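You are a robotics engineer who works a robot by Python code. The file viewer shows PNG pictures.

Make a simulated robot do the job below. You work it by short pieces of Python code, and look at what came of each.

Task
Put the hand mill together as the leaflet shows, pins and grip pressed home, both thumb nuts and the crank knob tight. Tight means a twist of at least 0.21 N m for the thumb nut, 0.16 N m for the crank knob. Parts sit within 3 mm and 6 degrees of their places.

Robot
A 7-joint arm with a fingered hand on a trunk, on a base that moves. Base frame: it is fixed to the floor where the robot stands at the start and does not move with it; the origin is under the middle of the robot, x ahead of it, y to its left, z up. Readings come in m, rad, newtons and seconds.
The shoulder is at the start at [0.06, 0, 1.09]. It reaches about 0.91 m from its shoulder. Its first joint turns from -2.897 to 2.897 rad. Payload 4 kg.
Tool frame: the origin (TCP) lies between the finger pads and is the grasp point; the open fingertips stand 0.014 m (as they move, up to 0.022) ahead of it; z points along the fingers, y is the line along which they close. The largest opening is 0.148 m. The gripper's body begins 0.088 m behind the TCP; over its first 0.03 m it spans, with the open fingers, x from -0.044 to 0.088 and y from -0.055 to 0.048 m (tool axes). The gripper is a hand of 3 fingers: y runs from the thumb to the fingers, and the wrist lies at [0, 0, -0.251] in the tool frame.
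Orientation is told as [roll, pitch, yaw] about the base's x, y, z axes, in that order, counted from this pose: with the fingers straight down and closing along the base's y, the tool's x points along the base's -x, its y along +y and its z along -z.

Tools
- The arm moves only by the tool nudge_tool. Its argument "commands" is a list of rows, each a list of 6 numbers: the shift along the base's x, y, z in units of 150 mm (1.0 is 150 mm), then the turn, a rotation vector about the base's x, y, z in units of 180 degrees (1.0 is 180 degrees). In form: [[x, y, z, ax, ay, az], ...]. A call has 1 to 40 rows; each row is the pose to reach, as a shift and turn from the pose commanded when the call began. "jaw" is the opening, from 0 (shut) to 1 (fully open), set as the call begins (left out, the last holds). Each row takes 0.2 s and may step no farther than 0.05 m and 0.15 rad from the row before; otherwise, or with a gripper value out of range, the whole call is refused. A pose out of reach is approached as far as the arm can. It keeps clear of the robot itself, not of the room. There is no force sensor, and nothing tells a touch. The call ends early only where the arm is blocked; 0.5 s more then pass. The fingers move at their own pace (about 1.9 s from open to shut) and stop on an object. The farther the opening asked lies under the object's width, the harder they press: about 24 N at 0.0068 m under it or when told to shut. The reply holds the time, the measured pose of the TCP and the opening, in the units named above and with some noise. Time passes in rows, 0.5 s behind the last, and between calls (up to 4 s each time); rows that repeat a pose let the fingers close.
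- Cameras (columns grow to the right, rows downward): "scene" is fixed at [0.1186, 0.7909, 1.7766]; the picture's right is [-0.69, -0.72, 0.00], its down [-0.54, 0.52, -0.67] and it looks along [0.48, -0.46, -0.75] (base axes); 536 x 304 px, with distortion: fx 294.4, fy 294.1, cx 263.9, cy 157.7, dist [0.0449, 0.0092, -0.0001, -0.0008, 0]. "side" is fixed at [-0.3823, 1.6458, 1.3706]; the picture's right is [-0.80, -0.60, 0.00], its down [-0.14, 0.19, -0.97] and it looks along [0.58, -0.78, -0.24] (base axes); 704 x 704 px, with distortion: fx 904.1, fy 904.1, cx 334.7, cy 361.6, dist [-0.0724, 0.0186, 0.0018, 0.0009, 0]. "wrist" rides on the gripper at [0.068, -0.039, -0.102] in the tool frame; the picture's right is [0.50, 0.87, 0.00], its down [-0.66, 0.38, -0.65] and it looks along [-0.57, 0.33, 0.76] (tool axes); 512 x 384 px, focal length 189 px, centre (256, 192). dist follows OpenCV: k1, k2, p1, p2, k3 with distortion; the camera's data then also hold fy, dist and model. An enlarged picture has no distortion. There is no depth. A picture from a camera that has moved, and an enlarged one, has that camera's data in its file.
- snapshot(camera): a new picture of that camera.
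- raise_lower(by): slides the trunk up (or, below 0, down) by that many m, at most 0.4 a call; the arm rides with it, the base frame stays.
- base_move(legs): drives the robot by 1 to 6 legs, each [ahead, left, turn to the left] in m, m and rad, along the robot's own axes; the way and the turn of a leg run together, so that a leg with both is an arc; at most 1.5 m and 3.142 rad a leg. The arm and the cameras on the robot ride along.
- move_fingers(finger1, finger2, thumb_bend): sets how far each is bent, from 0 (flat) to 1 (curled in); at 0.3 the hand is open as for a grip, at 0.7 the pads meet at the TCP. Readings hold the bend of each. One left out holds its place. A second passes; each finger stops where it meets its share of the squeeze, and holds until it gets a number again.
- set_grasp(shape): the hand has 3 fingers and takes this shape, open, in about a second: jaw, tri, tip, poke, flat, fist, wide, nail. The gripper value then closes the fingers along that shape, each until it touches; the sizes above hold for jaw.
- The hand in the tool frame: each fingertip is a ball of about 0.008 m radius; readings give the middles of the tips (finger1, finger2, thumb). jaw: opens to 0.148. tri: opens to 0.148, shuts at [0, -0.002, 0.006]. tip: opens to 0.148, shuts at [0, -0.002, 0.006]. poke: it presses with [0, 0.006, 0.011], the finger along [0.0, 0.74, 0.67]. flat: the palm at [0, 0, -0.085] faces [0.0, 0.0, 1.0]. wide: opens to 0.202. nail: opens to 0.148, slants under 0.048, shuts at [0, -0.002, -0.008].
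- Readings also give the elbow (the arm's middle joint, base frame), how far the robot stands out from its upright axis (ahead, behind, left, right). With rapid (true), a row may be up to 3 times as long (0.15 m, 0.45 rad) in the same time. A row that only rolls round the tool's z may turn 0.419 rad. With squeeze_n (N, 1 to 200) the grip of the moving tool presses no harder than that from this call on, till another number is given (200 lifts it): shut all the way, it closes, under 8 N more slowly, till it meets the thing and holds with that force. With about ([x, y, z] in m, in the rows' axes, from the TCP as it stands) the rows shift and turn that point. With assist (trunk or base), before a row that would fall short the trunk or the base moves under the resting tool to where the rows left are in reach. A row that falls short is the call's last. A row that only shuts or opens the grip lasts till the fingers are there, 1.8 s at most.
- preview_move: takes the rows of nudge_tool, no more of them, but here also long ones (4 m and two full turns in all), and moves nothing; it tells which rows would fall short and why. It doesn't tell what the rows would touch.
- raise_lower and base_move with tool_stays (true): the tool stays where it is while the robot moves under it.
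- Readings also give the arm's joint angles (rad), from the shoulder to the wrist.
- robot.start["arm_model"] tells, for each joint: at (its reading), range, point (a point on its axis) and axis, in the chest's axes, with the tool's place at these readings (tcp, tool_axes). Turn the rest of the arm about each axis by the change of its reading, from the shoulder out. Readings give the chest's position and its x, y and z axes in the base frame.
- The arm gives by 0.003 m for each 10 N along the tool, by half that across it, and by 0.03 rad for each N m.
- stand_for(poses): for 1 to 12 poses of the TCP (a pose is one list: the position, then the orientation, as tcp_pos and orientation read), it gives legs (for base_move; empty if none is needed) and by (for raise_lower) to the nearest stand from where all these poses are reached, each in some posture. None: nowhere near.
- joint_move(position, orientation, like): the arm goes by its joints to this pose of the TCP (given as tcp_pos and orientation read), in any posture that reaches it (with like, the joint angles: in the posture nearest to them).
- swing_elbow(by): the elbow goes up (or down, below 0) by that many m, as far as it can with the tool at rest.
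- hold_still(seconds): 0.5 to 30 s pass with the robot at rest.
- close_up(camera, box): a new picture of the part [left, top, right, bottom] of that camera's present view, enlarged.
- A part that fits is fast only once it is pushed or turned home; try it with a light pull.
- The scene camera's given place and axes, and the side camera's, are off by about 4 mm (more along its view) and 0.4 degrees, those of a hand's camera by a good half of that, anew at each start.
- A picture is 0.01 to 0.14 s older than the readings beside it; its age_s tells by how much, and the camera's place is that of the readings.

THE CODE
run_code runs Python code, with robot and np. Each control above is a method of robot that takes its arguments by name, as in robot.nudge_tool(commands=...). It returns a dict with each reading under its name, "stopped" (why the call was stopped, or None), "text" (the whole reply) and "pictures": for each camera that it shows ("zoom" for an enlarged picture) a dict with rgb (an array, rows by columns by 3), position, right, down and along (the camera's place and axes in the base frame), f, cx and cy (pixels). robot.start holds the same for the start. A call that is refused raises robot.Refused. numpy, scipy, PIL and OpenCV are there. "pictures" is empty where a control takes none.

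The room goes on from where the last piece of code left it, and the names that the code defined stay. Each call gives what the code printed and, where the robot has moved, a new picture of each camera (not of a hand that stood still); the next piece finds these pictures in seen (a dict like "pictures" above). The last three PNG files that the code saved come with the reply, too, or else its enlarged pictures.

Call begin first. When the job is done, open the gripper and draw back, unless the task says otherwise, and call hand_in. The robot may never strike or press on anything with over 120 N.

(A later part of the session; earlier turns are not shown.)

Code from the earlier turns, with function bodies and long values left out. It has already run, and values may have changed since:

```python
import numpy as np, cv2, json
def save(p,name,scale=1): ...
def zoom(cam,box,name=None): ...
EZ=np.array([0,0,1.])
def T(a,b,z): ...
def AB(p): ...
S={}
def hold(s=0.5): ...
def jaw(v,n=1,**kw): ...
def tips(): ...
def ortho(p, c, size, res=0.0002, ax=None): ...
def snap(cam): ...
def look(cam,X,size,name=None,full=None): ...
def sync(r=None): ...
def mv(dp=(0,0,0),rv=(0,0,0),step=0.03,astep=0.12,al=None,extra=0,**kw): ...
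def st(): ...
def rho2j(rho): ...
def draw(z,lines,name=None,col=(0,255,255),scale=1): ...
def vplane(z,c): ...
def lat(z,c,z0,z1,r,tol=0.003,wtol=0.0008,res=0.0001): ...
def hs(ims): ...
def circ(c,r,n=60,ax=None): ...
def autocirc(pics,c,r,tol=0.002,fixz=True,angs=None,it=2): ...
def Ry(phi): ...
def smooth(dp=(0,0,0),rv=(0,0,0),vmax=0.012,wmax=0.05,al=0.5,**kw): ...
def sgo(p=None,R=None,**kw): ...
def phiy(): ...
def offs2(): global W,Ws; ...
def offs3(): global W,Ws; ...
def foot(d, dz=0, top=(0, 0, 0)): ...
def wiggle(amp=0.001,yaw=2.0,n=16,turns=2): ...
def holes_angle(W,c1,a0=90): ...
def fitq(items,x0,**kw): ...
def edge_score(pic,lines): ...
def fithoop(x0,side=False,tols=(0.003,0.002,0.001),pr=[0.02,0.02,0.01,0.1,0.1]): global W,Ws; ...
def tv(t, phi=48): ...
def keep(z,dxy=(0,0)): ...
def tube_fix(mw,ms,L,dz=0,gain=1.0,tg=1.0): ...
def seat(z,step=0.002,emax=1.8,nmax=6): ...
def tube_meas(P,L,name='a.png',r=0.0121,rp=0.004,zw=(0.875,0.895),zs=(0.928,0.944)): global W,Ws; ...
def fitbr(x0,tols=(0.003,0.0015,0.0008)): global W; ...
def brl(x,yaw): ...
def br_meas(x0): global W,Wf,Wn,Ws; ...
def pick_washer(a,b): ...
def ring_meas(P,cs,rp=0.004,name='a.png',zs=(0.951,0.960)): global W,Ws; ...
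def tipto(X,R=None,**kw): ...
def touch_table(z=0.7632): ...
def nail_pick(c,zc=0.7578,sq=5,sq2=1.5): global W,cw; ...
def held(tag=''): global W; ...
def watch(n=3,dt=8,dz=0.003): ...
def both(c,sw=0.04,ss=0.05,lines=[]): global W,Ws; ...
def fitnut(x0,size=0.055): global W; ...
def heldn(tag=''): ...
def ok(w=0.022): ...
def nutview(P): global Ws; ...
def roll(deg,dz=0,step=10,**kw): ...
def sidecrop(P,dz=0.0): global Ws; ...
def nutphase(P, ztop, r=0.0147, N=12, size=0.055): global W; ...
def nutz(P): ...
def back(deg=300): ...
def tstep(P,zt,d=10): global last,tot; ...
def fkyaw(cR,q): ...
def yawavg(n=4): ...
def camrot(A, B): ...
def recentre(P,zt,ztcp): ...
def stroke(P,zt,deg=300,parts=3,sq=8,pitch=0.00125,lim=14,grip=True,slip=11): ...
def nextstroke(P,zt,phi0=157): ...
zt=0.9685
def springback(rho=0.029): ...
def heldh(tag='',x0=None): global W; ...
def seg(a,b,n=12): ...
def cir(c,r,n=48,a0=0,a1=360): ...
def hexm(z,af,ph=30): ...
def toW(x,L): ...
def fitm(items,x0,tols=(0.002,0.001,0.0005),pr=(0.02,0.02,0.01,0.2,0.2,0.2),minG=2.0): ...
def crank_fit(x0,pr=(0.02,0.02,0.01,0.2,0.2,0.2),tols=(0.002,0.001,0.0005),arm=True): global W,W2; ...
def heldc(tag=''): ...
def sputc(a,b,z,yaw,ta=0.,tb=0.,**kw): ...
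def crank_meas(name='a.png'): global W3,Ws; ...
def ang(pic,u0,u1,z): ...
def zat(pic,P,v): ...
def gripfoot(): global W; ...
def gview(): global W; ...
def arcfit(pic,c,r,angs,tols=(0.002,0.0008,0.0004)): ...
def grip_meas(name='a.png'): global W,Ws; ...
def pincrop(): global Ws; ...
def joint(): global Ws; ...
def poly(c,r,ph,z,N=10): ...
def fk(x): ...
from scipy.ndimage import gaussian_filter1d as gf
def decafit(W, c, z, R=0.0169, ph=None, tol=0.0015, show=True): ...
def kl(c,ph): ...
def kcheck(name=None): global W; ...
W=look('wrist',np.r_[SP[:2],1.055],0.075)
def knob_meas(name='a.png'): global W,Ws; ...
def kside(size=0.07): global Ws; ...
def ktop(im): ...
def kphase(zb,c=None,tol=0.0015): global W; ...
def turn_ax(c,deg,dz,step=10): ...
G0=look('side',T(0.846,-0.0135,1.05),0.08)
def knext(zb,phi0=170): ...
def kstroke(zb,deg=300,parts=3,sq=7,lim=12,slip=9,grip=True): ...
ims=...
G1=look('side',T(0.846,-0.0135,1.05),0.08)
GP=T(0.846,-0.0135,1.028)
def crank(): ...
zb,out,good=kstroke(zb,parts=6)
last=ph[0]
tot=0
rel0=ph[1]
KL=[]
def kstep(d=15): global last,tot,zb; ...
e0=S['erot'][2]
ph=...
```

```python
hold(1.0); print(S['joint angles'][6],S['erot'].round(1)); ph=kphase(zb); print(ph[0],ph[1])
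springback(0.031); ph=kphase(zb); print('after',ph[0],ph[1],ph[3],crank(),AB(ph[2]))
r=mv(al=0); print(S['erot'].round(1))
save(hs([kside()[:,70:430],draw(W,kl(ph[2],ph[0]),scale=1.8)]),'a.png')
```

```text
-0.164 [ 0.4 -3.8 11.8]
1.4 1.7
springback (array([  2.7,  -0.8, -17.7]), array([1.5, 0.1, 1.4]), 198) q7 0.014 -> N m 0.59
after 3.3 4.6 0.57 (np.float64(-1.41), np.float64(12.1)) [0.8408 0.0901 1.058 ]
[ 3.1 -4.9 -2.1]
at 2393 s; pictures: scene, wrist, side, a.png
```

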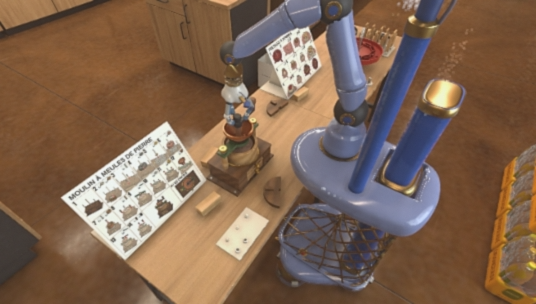

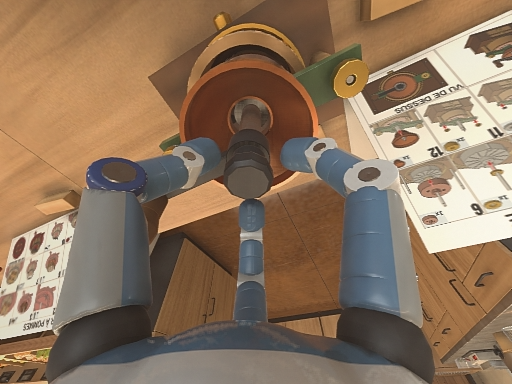

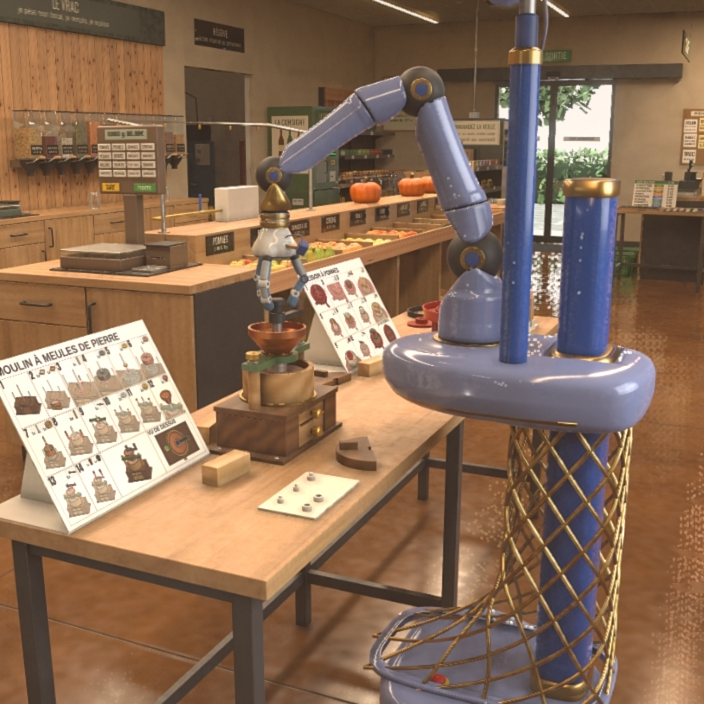

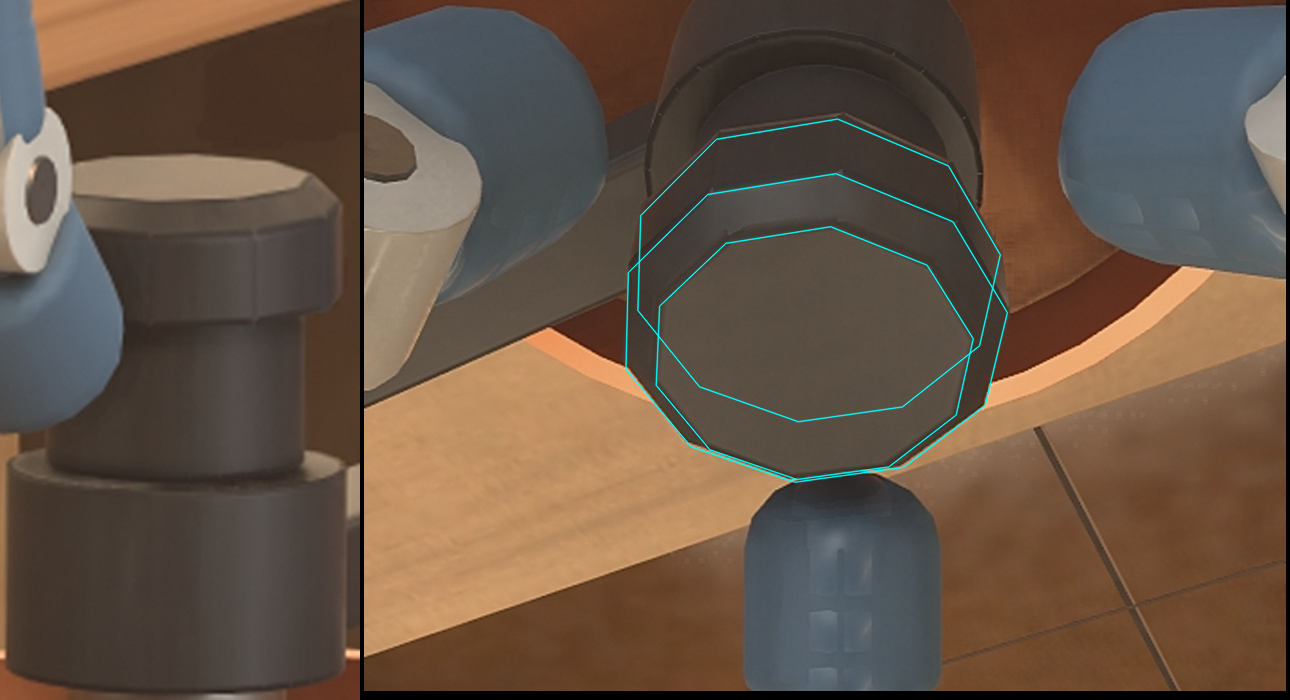

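```python
sync(); smooth([0,0,0.07],vmax=0.012); jaw(0.8); sgo(T(0.8416,0.0908,1.17),Ry(120),vmax=0.015,wmax=0.08); hold(); st()
W=snap('wrist'); save(W,'a.png',2)
Ws=look('side',T(0.8416,0.0908,0.92),0.40); Sc=look('scene',T(0.8416,0.0908,0.92),0.36); save(Ws,'b.png',1.6); save(Sc,'c.png',2.4)
```

```text
t 2403.3 ab [0.841  0.0922 1.1703] err [-0.6  1.4  0.3] [-1.  1.  1.] yaw 0.525 w 0.1176 q [-0.054, 0.134, 0.368, 1.737, -0.051, 1.283, -1.658]
at 2403 s; pictures: scene, wrist, side, a.png, b.png, c.png
```

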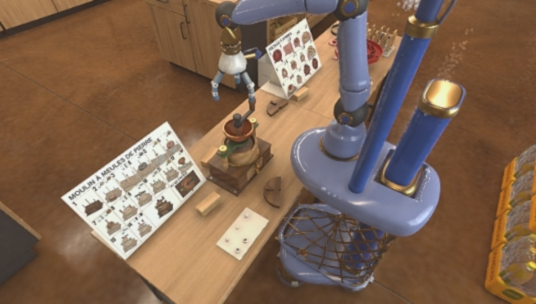

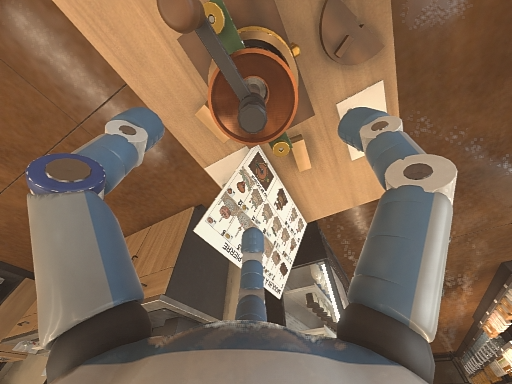

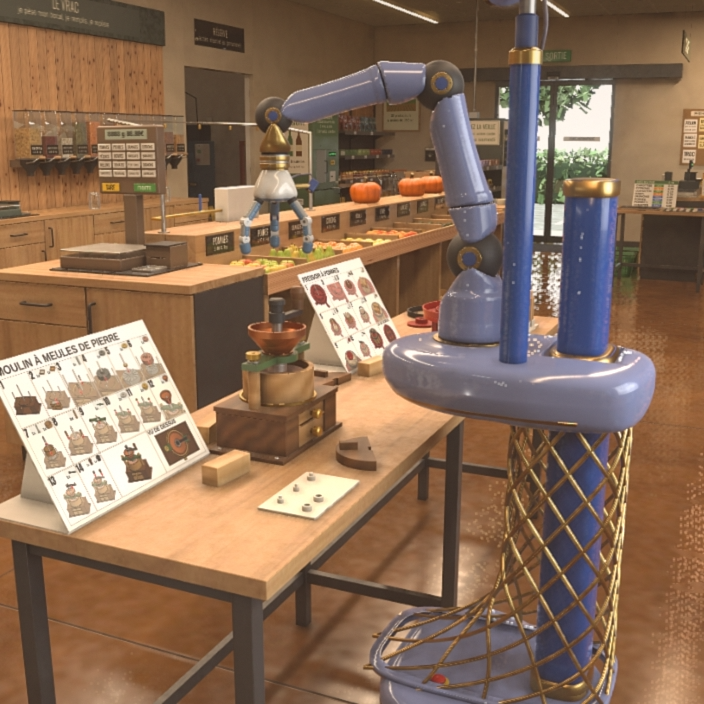

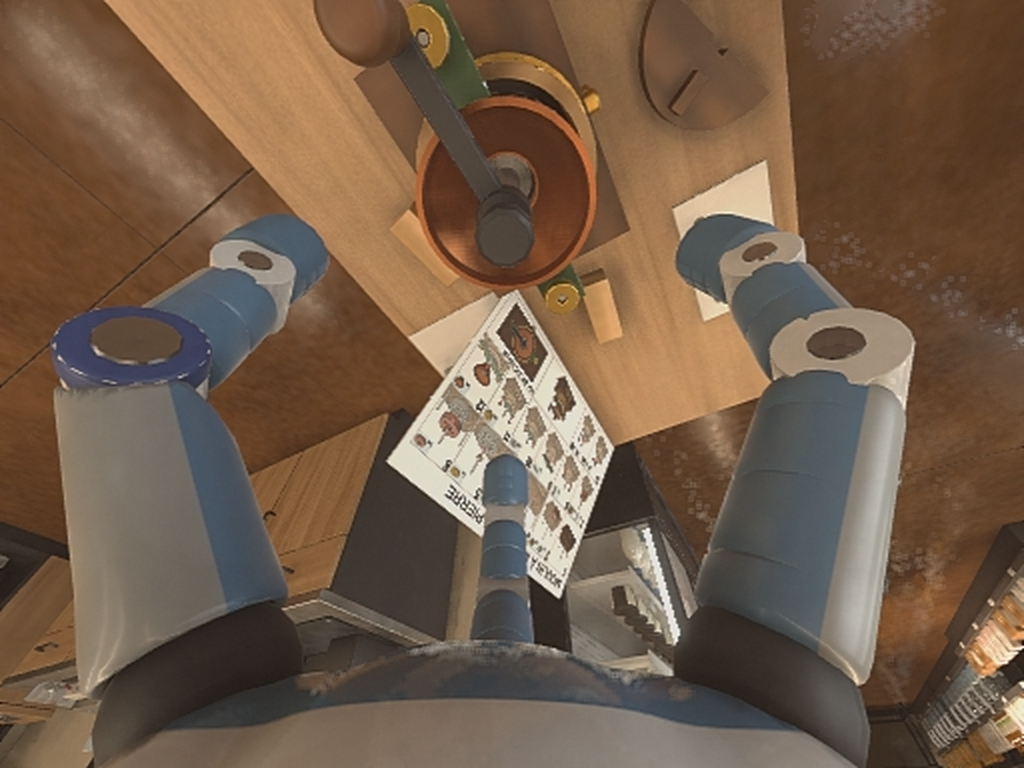

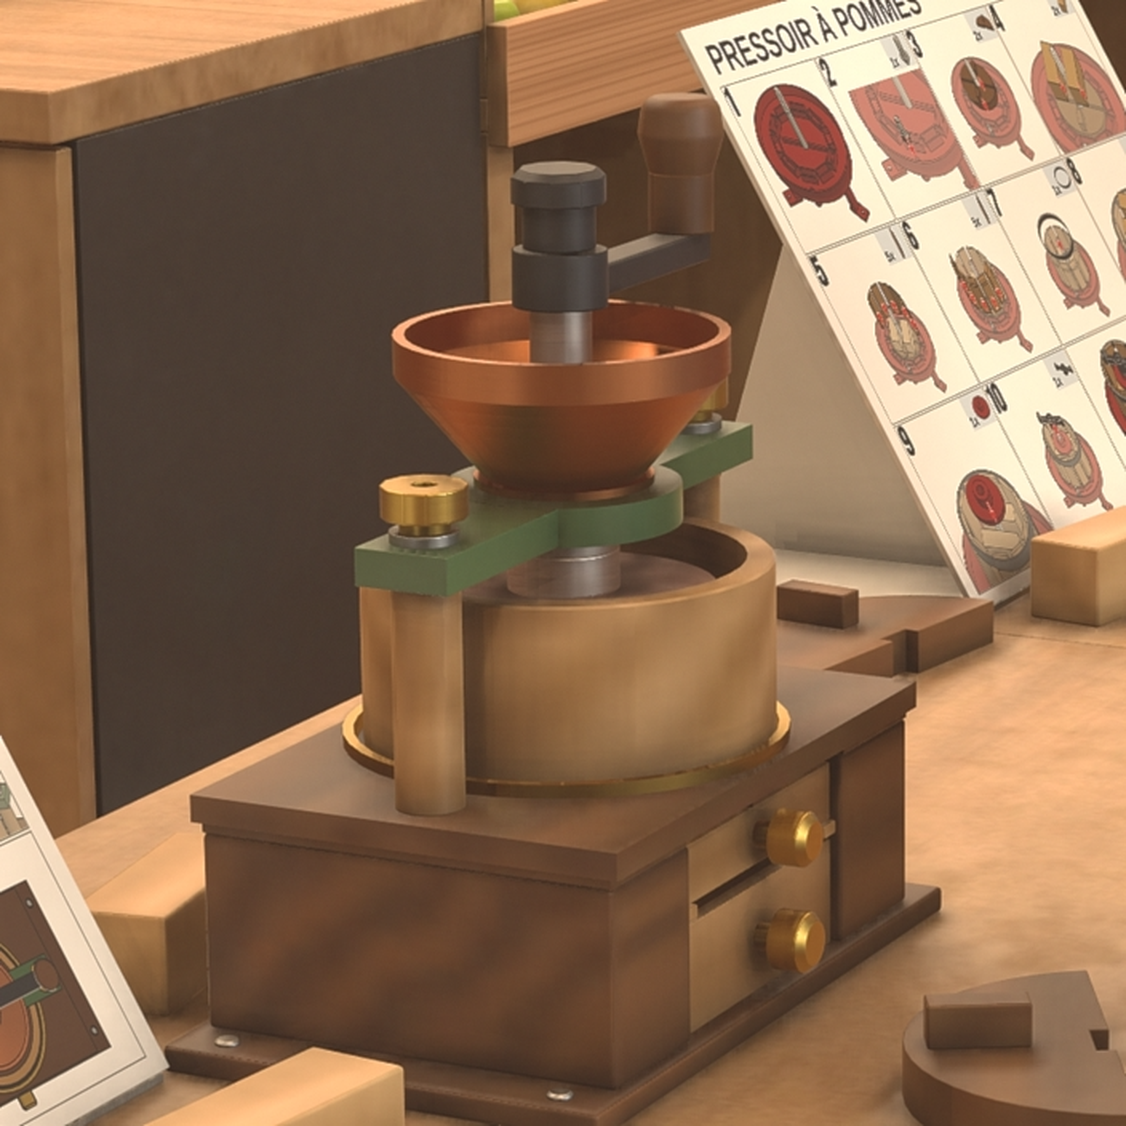

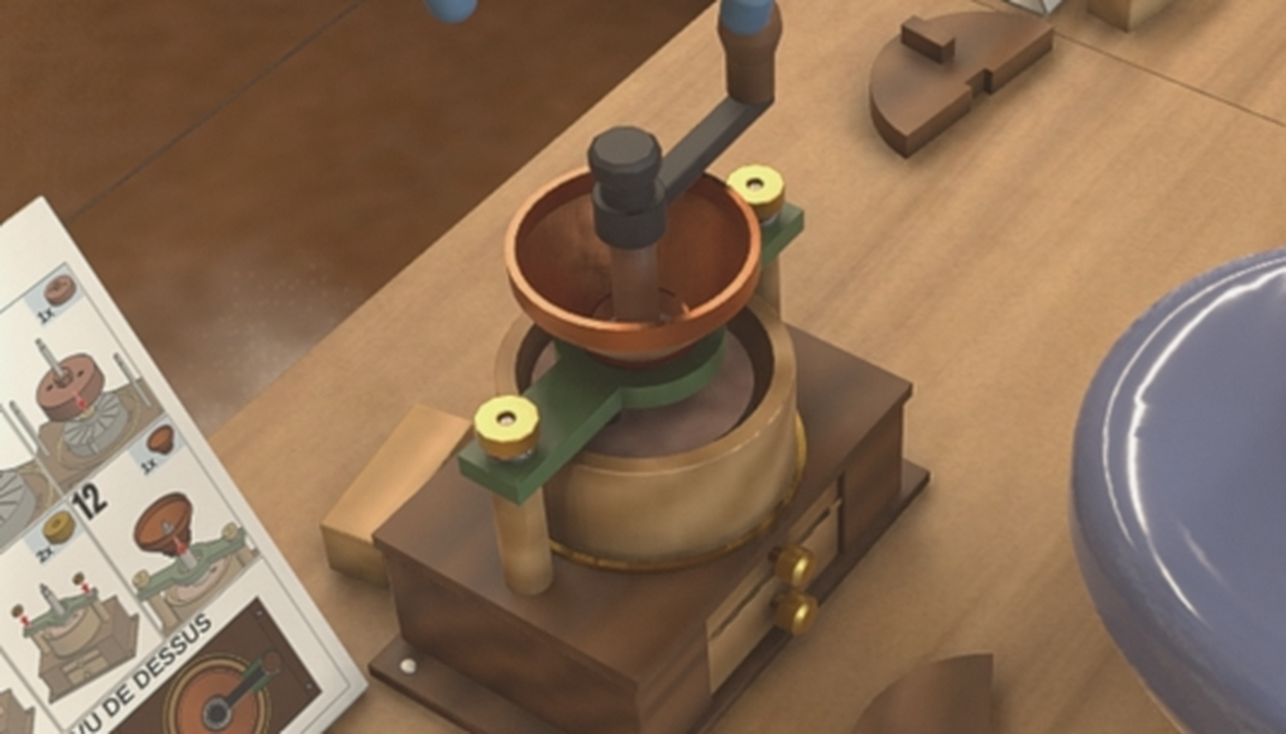

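```python
zl=zoom('side',[55,405,215,535]); 
P0=robot.start['pictures']; s0=np.asarray(P0['scene']['rgb']).astype(np.uint8); s1=np.asarray(snap('scene')['rgb']).astype(np.uint8)
up=lambda im: cv2.resize(im[0:290,50:420],None,fx=2,fy=2,interpolation=cv2.INTER_CUBIC)
save(hs([up(s0),up(s1)]),'b.png')
d0=np.asarray(P0['side']['rgb']).astype(np.uint8); d1=np.asarray(snap('side')['rgb']).astype(np.uint8)
up2=lambda im: cv2.resize(im[240:560,0:500],None,fx=1.5,fy=1.5,interpolation=cv2.INTER_CUBIC)
save(hs([up2(d0),up2(d1)]),'c.png'); save(zl,'a.png',1.5)
print(crank())
```

```text
(np.float64(-1.4), np.float64(12.1))
at 2403 s; pictures: b.png, c.png, a.png
```

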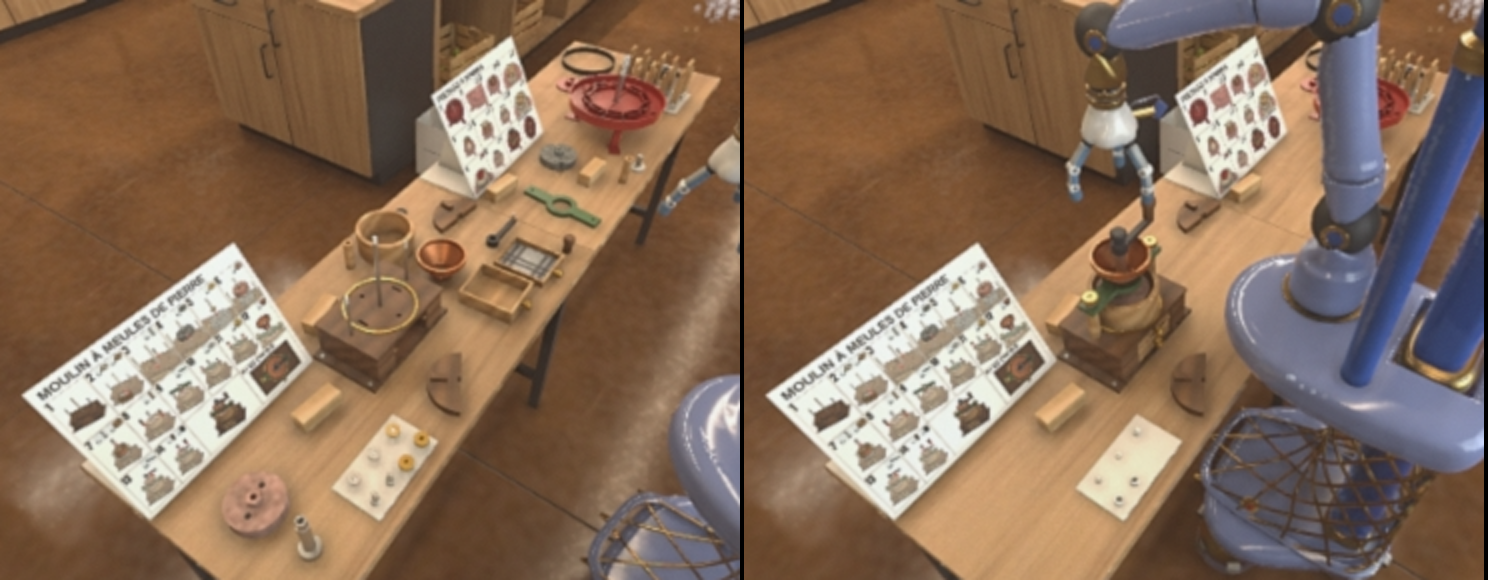

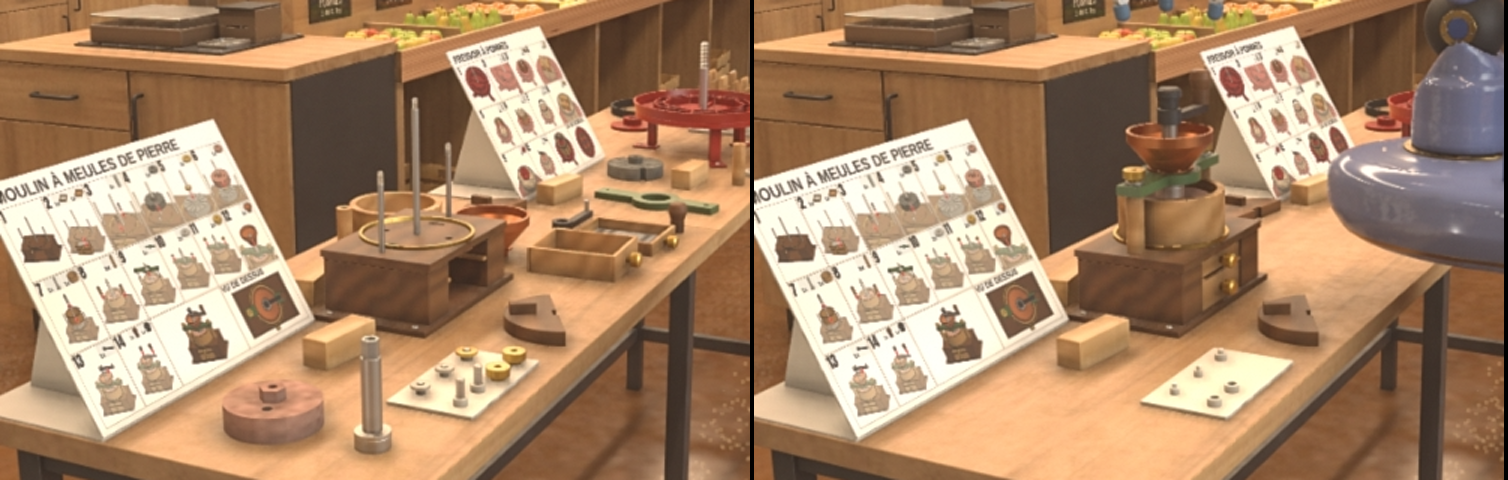

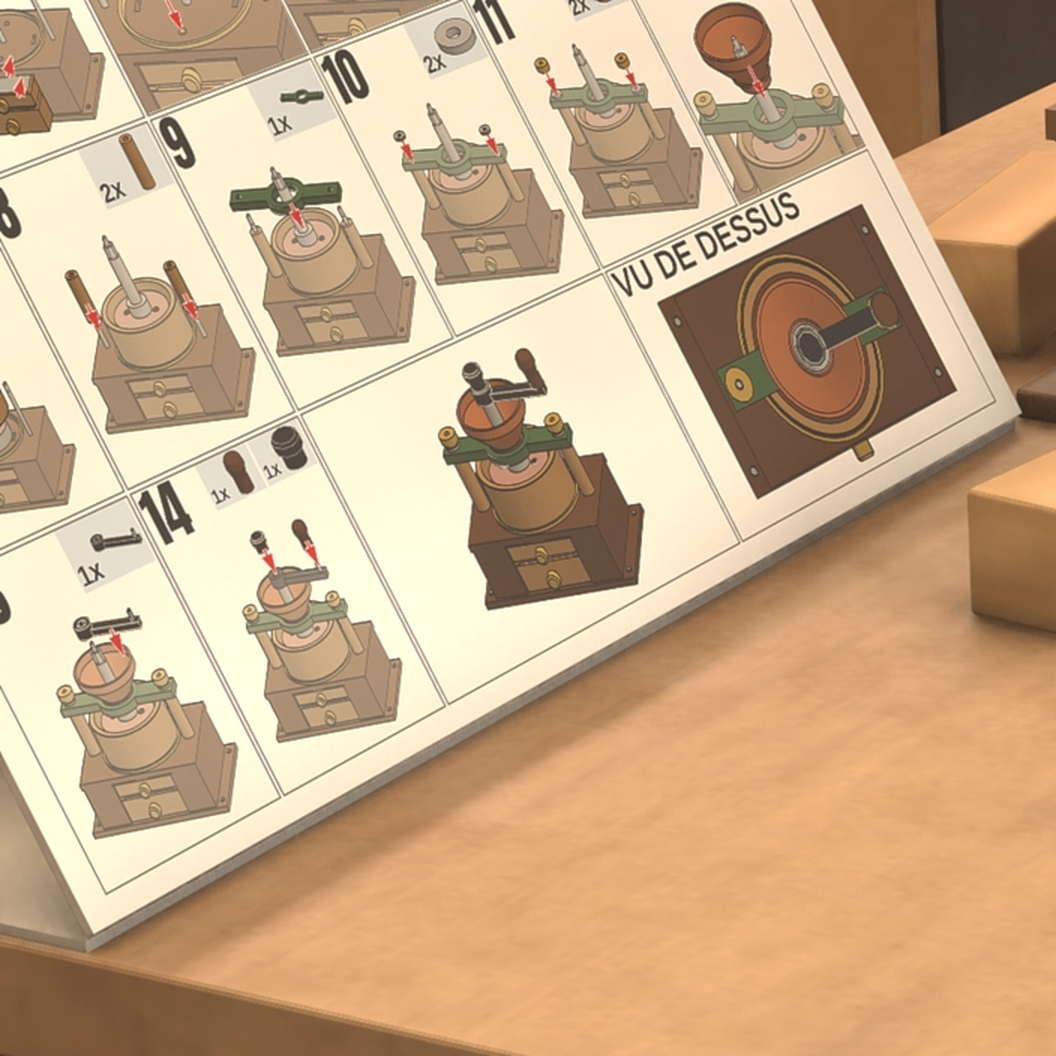

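```python
for k,v in list(globals().items()):
    if isinstance(v,np.ndarray) and v.shape==(3,) and k[0].isupper() and 0.7<v[2]<1.1 and 0.6<v[0]<1.0: print(k,AB(v),end=' | ')
print(); print(zt if 'zt' in globals() else None)
sgo(T(0.90,0.06,1.20),Ry(120),vmax=0.015); hold(); W=snap('wrist'); save(W,'a.png',2); st()
```

```text
AX [0.843  0.0906 1.0621] | MC [0.8384 0.0943 0.8565] | X [0.8418 0.1504 0.8555] | P [ 0.8472 -0.0128  1.0223] | PM [0.659  0.1386 0.778 ] | PM2 [ 0.689  -0.2864  0.778 ] | G [ 0.6534 -0.2099  0.7778] | PB [0.6687 0.1451 0.7775] | HF [0.7919 0.0908 0.8557] | HB [0.8416 0.0908 1.0328] | SP [0.8416 0.0908 0.8557] | HOP [ 0.8395 -0.1466  0.8252] | BED [ 0.677  -0.1573  0.786 ] | Q [ 0.6701 -0.1809  0.7805] | Qm [ 0.6688 -0.1824  0.7785] | PR [ 0.8413 -0.0078  0.965 ] | PL [0.8413 0.1894 0.965 ] | CB [ 0.7045 -0.5515  0.773 ] | CK [ 0.787 -0.366  0.775] | PIN [ 0.8456 -0.0133  1.043 ] | GP [ 0.846  -0.0135  1.028 ] | 
0.9685
t 2405.8 ab [0.9    0.0597 1.2   ] err [-0.  -0.3 -0. ] [-2.  1. -0.] yaw 0.523 w 0.1176 q [-0.007, 0.262, 0.328, 1.478, -0.086, 1.415, -1.752]
at 2406 s; pictures: scene, wrist, side, a.png
```

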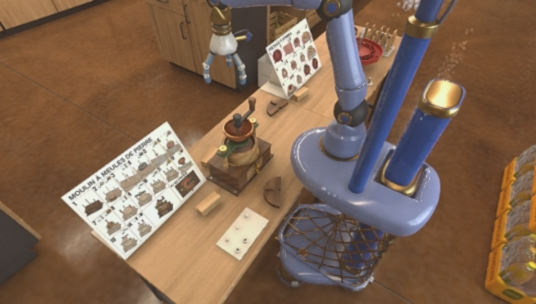

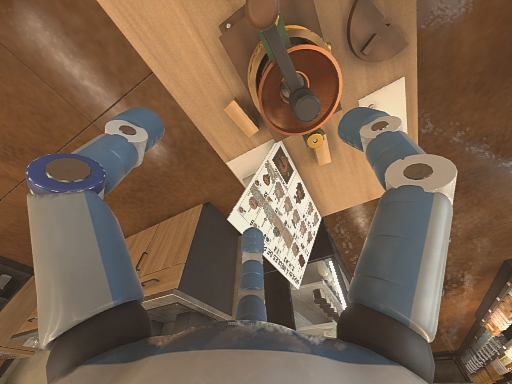

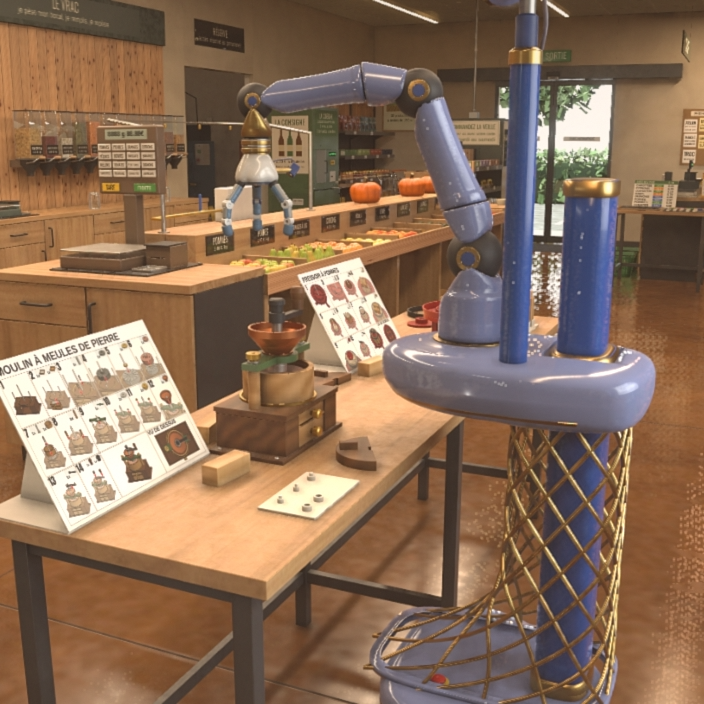

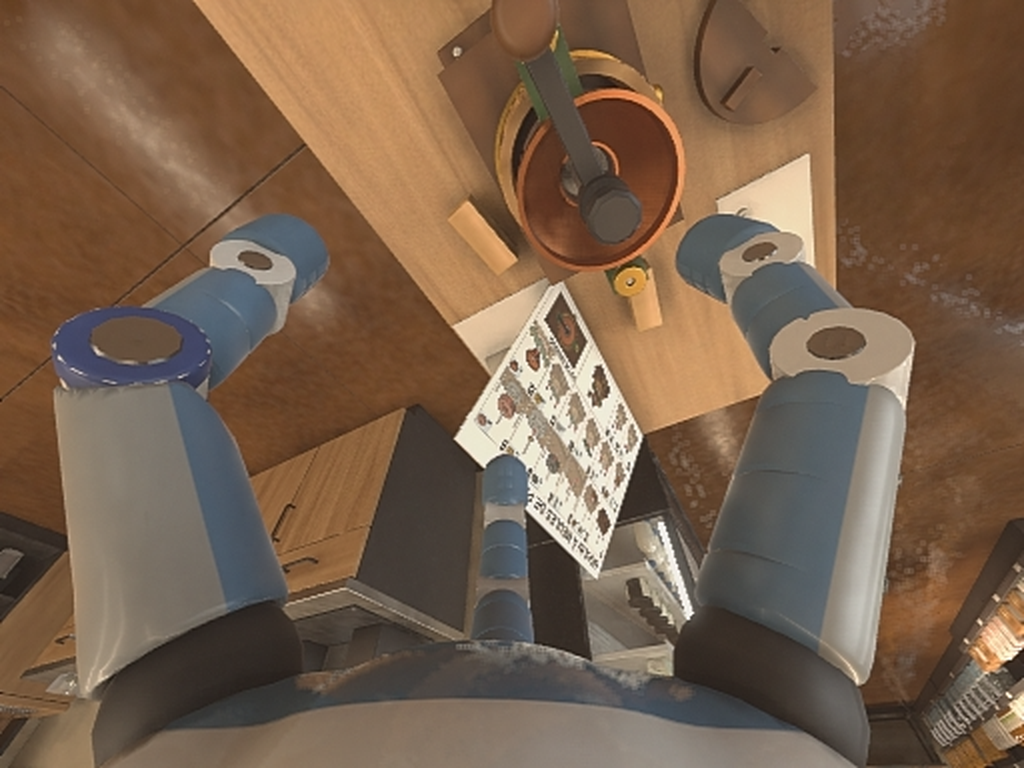

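```python
sgo(T(0.8413,-0.05,1.19),Ry(150),vmax=0.015); hold(); st()
W=look('wrist',T(0.8413,0.05,1.01),0.22)
Ls=[[T(0.8413,-0.04,0.9685),T(0.8413,0.22,0.9685)],[T(0.8413,-0.0135,0.95),T(0.8413,-0.0135,1.09)],circ(T(0.8413,0.1894,0.9685),0.0147),circ(T(0.8413,-0.0078,0.9685),0.0147),circ(T(0.8416,0.0908,1.058),0.0169),circ(T(0.846,-0.0135,1.066),0.016)]
save(draw(W,Ls,scale=2.5),'a.png')
```

```text
t 2410.0 ab [ 0.8411 -0.0498  1.1901] err [-0.2  0.2  0.1] [ 2. -3. -2.] yaw 1.045 w 0.1176 q [0.225, 0.03, 0.251, 1.791, -0.005, 1.318, -2.583]
at 2410 s; pictures: scene, wrist, side, a.png
```

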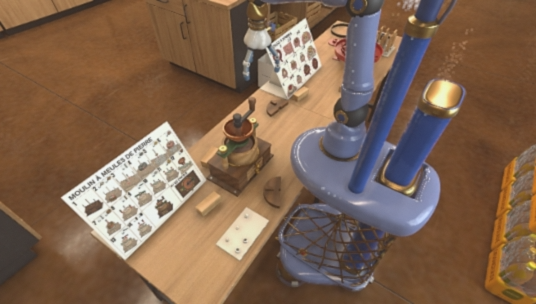

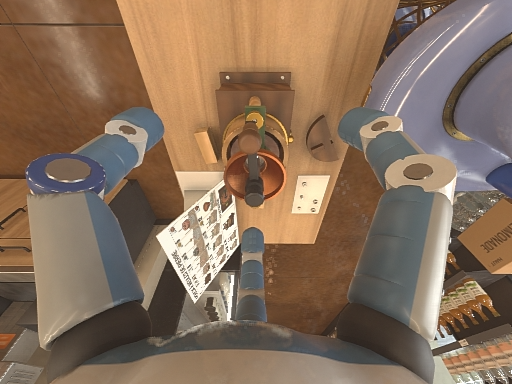

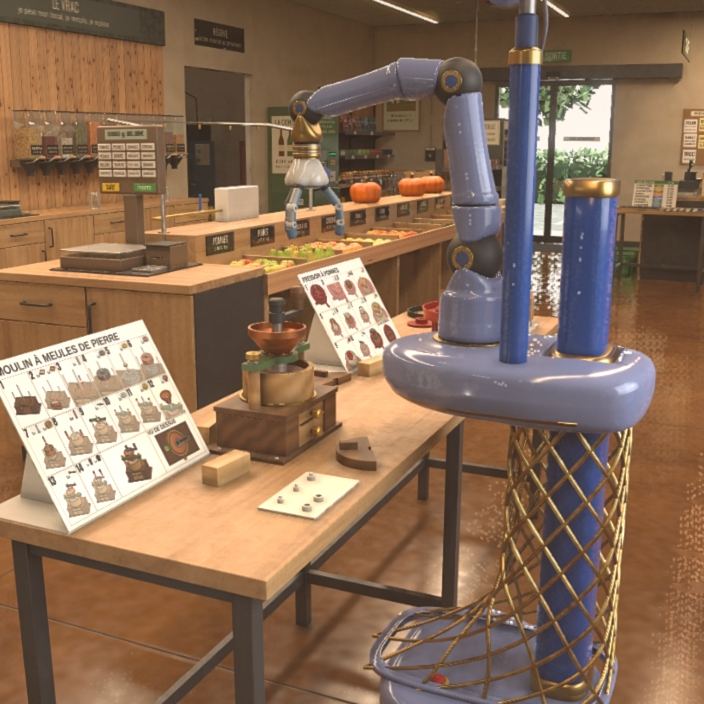

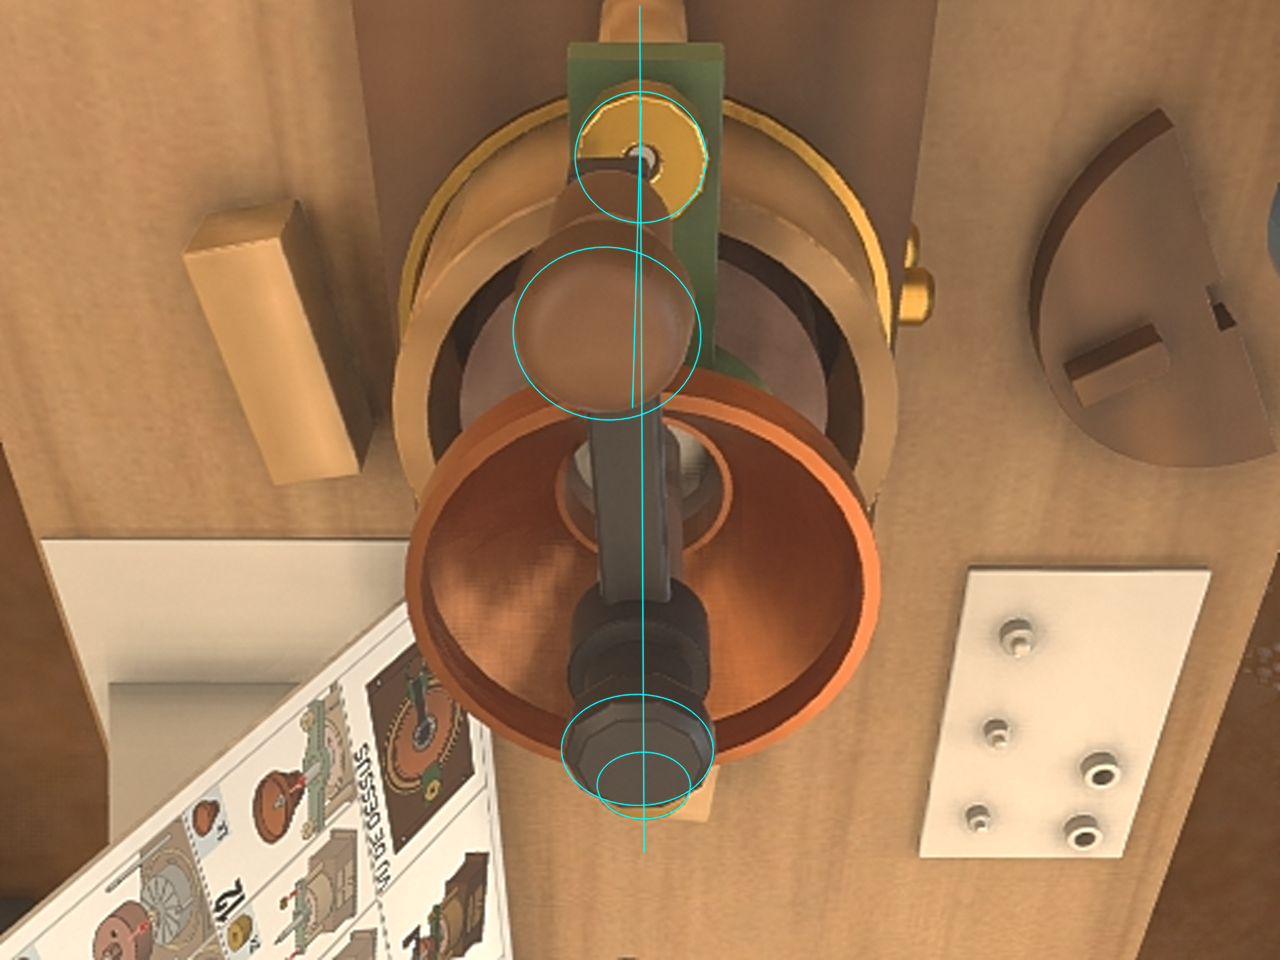

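```python
jaw(rho2j(0.033),squeeze_n=200)
sgo(T(0.8462,-0.0135,1.11),Ry(60),vmax=0.012,wmax=0.08); hold(); st()
W=look('wrist',T(0.846,-0.0135,1.066),0.08); c_,r_,q_=autocirc([W],T(0.8462,-0.0135,1.064),0.0152,tol=0.002); print(AB(c_),r_,q_,AB(W['mp']))
save(draw(W,[circ(c_,r_)],scale=1.5),'b.png')
sgo(T(0.8462,-0.0135,1.044),Ry(60),vmax=0.008,al=0); hold(); st(); print(crank())
both(T(0.846,-0.0135,1.04),0.08,0.10)
```

```text
t 2419.0 ab [ 0.8453 -0.0148  1.1102] err [-0.9 -1.3  0.2] [-1.  6.  7.] yaw -0.517 w 0.0503 q [0.096, 0.117, 0.23, 1.944, -0.03, 1.091, -0.904]
[ 0.8475 -0.0152  1.064 ] 0.015407640311818195 0.6153846153846154 [ 0.8452 -0.0146  1.1099]
t 2422.4 ab [ 0.8473 -0.013   1.0443] err [1.1 0.5 0.3] [ 5. -0. -1.] yaw -0.525 w 0.0503 q [0.084, 0.209, 0.223, 2.054, -0.054, 0.883, -0.873]
(np.float64(-1.41), np.float64(12.1))
at 2422 s; pictures: scene, wrist, side, b.png, a.png
```

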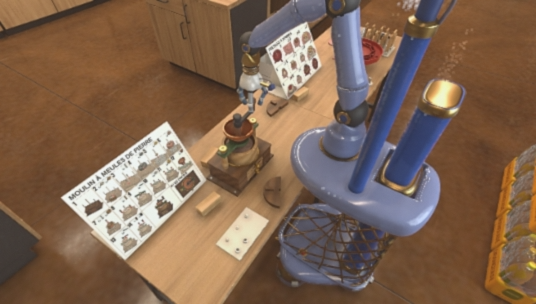

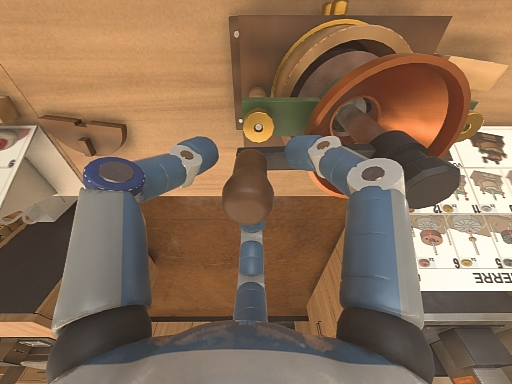

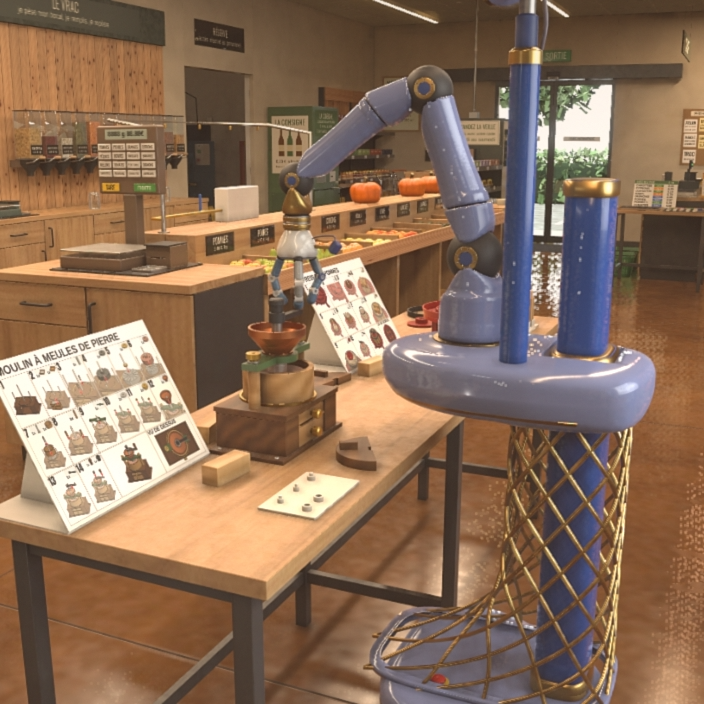

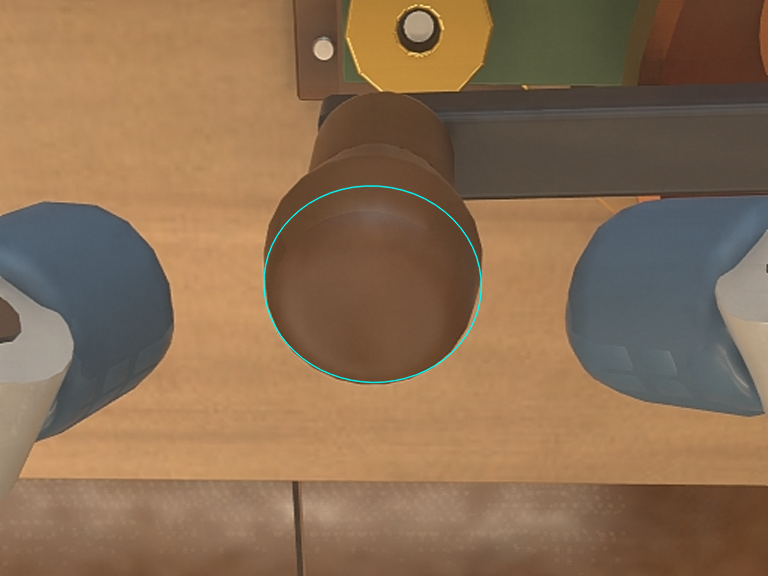

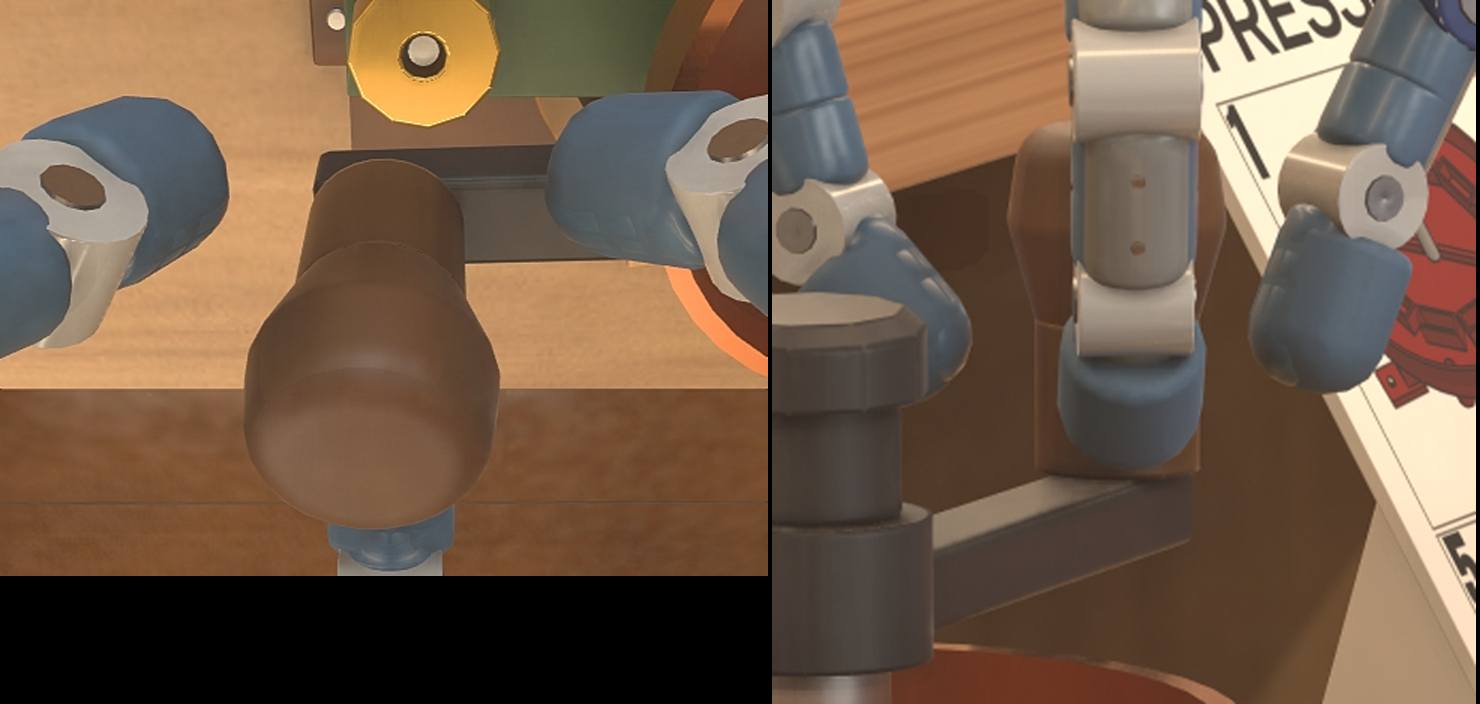

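```python
def armend():
    z=look('side',GP,0.06); e=vplane(z,GP)[0]; im,X=ortho(z,np.r_[GP[:2],1.0165],(0.05,0.004),0.0001,(e,-EZ)); pr=np.asarray(im).astype(np.float32).mean(0); x=(X[0]-GP)@e
    g=np.linalg.norm(gf(pr,2,axis=0,order=1),axis=1); g[(x<0.003)|(x>0.02)]=0; return round(x[g.argmax()]*1e3,1),z
a0,z0=armend(); print('start',a0)
smooth(T(-0.010,-0.0008,0),vmax=0.003,al=0); hold(); a1,z1=armend(); print(AB(S['mp']),S['err'].round(1),S['erot'].round(0),a1); t0=tips()
for k in range(4):
    smooth(T(-0.001,0,0),vmax=0.001,al=0); hold(); a1,z1=armend(); print(AB(S['cp']),AB(S['mp']),S['err'].round(1),S['erot'].round(0),a1,((tips()-t0)[1]*1e3).round(1))
    if S['err'][0]>1.8 or a1-a0>3: break
both(T(0.846,-0.0135,1.04),0.08,0.10)
```

```text
start 9.5
[ 0.8361 -0.0143  1.0447] [-0.1 -0.   0.7] [ 5. -0. -0.] 9.5
[ 0.8352 -0.0143  1.044 ] [ 0.8359 -0.0142  1.0446] [0.7 0.1 0.6] [ 5.  0. -1.] 9.5 [0. 0. 0.]
[ 0.8342 -0.0143  1.044 ] [ 0.8339 -0.0142  1.0444] [-0.3  0.1  0.4] [ 4. -0. -1.] 9.5 [0. 0. 0.]
[ 0.8332 -0.0143  1.044 ] [ 0.833  -0.0142  1.0445] [-0.2  0.1  0.5] [ 3. -0. -2.] 9.8 [0. 0. 0.]
[ 0.8322 -0.0143  1.044 ] [ 0.8339 -0.0134  1.0443] [1.7 0.9 0.3] [ 4. -1. -1.] 10.0 [0.  1.2 0.6]
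at 2430 s; pictures: scene, wrist, side, a.png
```

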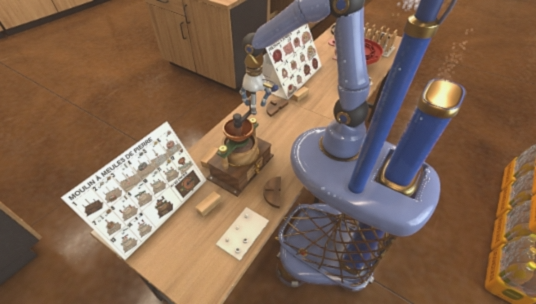

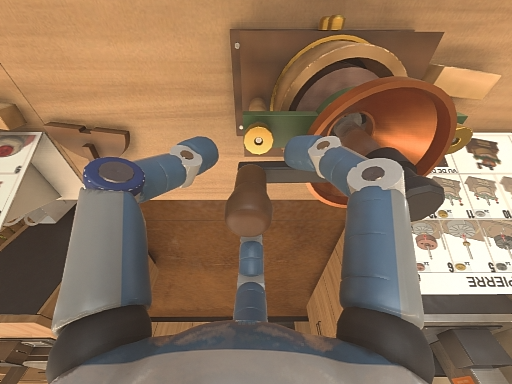

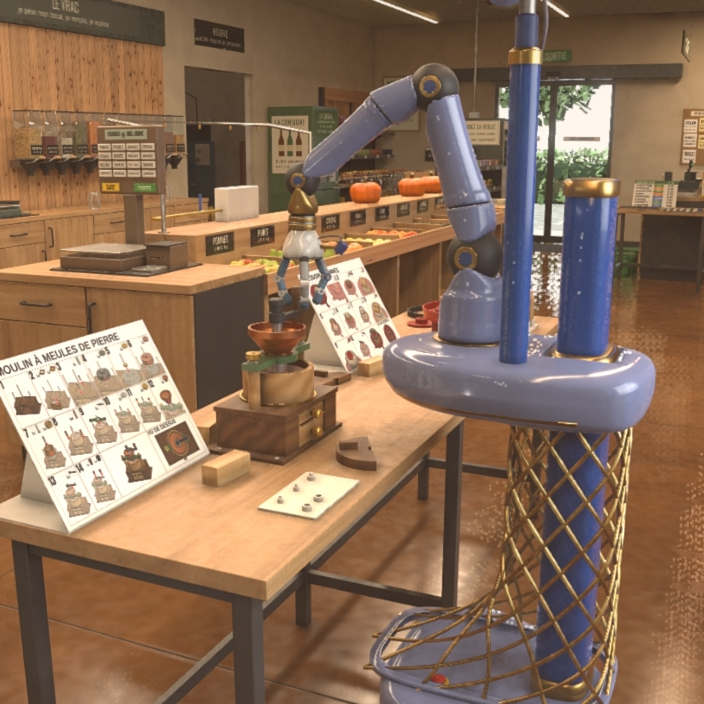

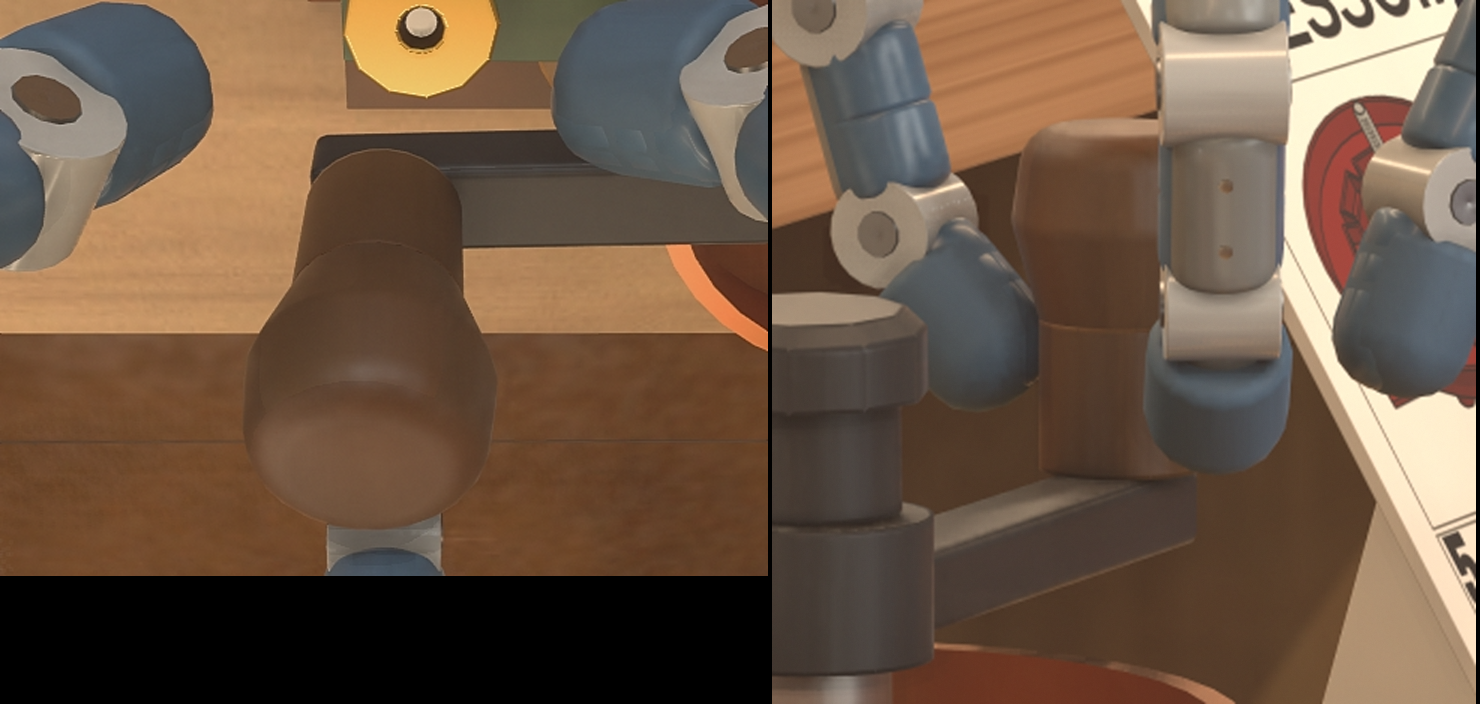

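```python
for k in range(2):
    smooth(T(-0.001,0,0),vmax=0.001,al=0); hold(); a1,z1=armend(); print(AB(S['cp']),AB(S['mp']),S['err'].round(1),S['erot'].round(0),a1,((tips()-t0)[1]*1e3).round(1))
    if S['err'][0]>2.2 or a1-a0>3: break
hold(2); a1,z1=armend(); print(a1,((tips()-t0)[1]*1e3).round(1))
save(hs([draw(z0,[]),draw(z1,[])]),'a.png')
```

```text
[ 0.8312 -0.0143  1.044 ] [ 0.832  -0.0143  1.0454] [ 0.8 -0.   1.4] [ 4. -2. -0.] 11.1 [-1.3 -0.2  1.3]
[ 0.8302 -0.0143  1.044 ] [ 0.8311 -0.0153  1.0453] [ 0.9 -1.   1.3] [ 4. -1. -0.] 11.6 [-1.3 -0.2  1.3]
12.0 [-1.3 -0.2  1.3]
at 2434 s; pictures: scene, wrist, side, a.png
```

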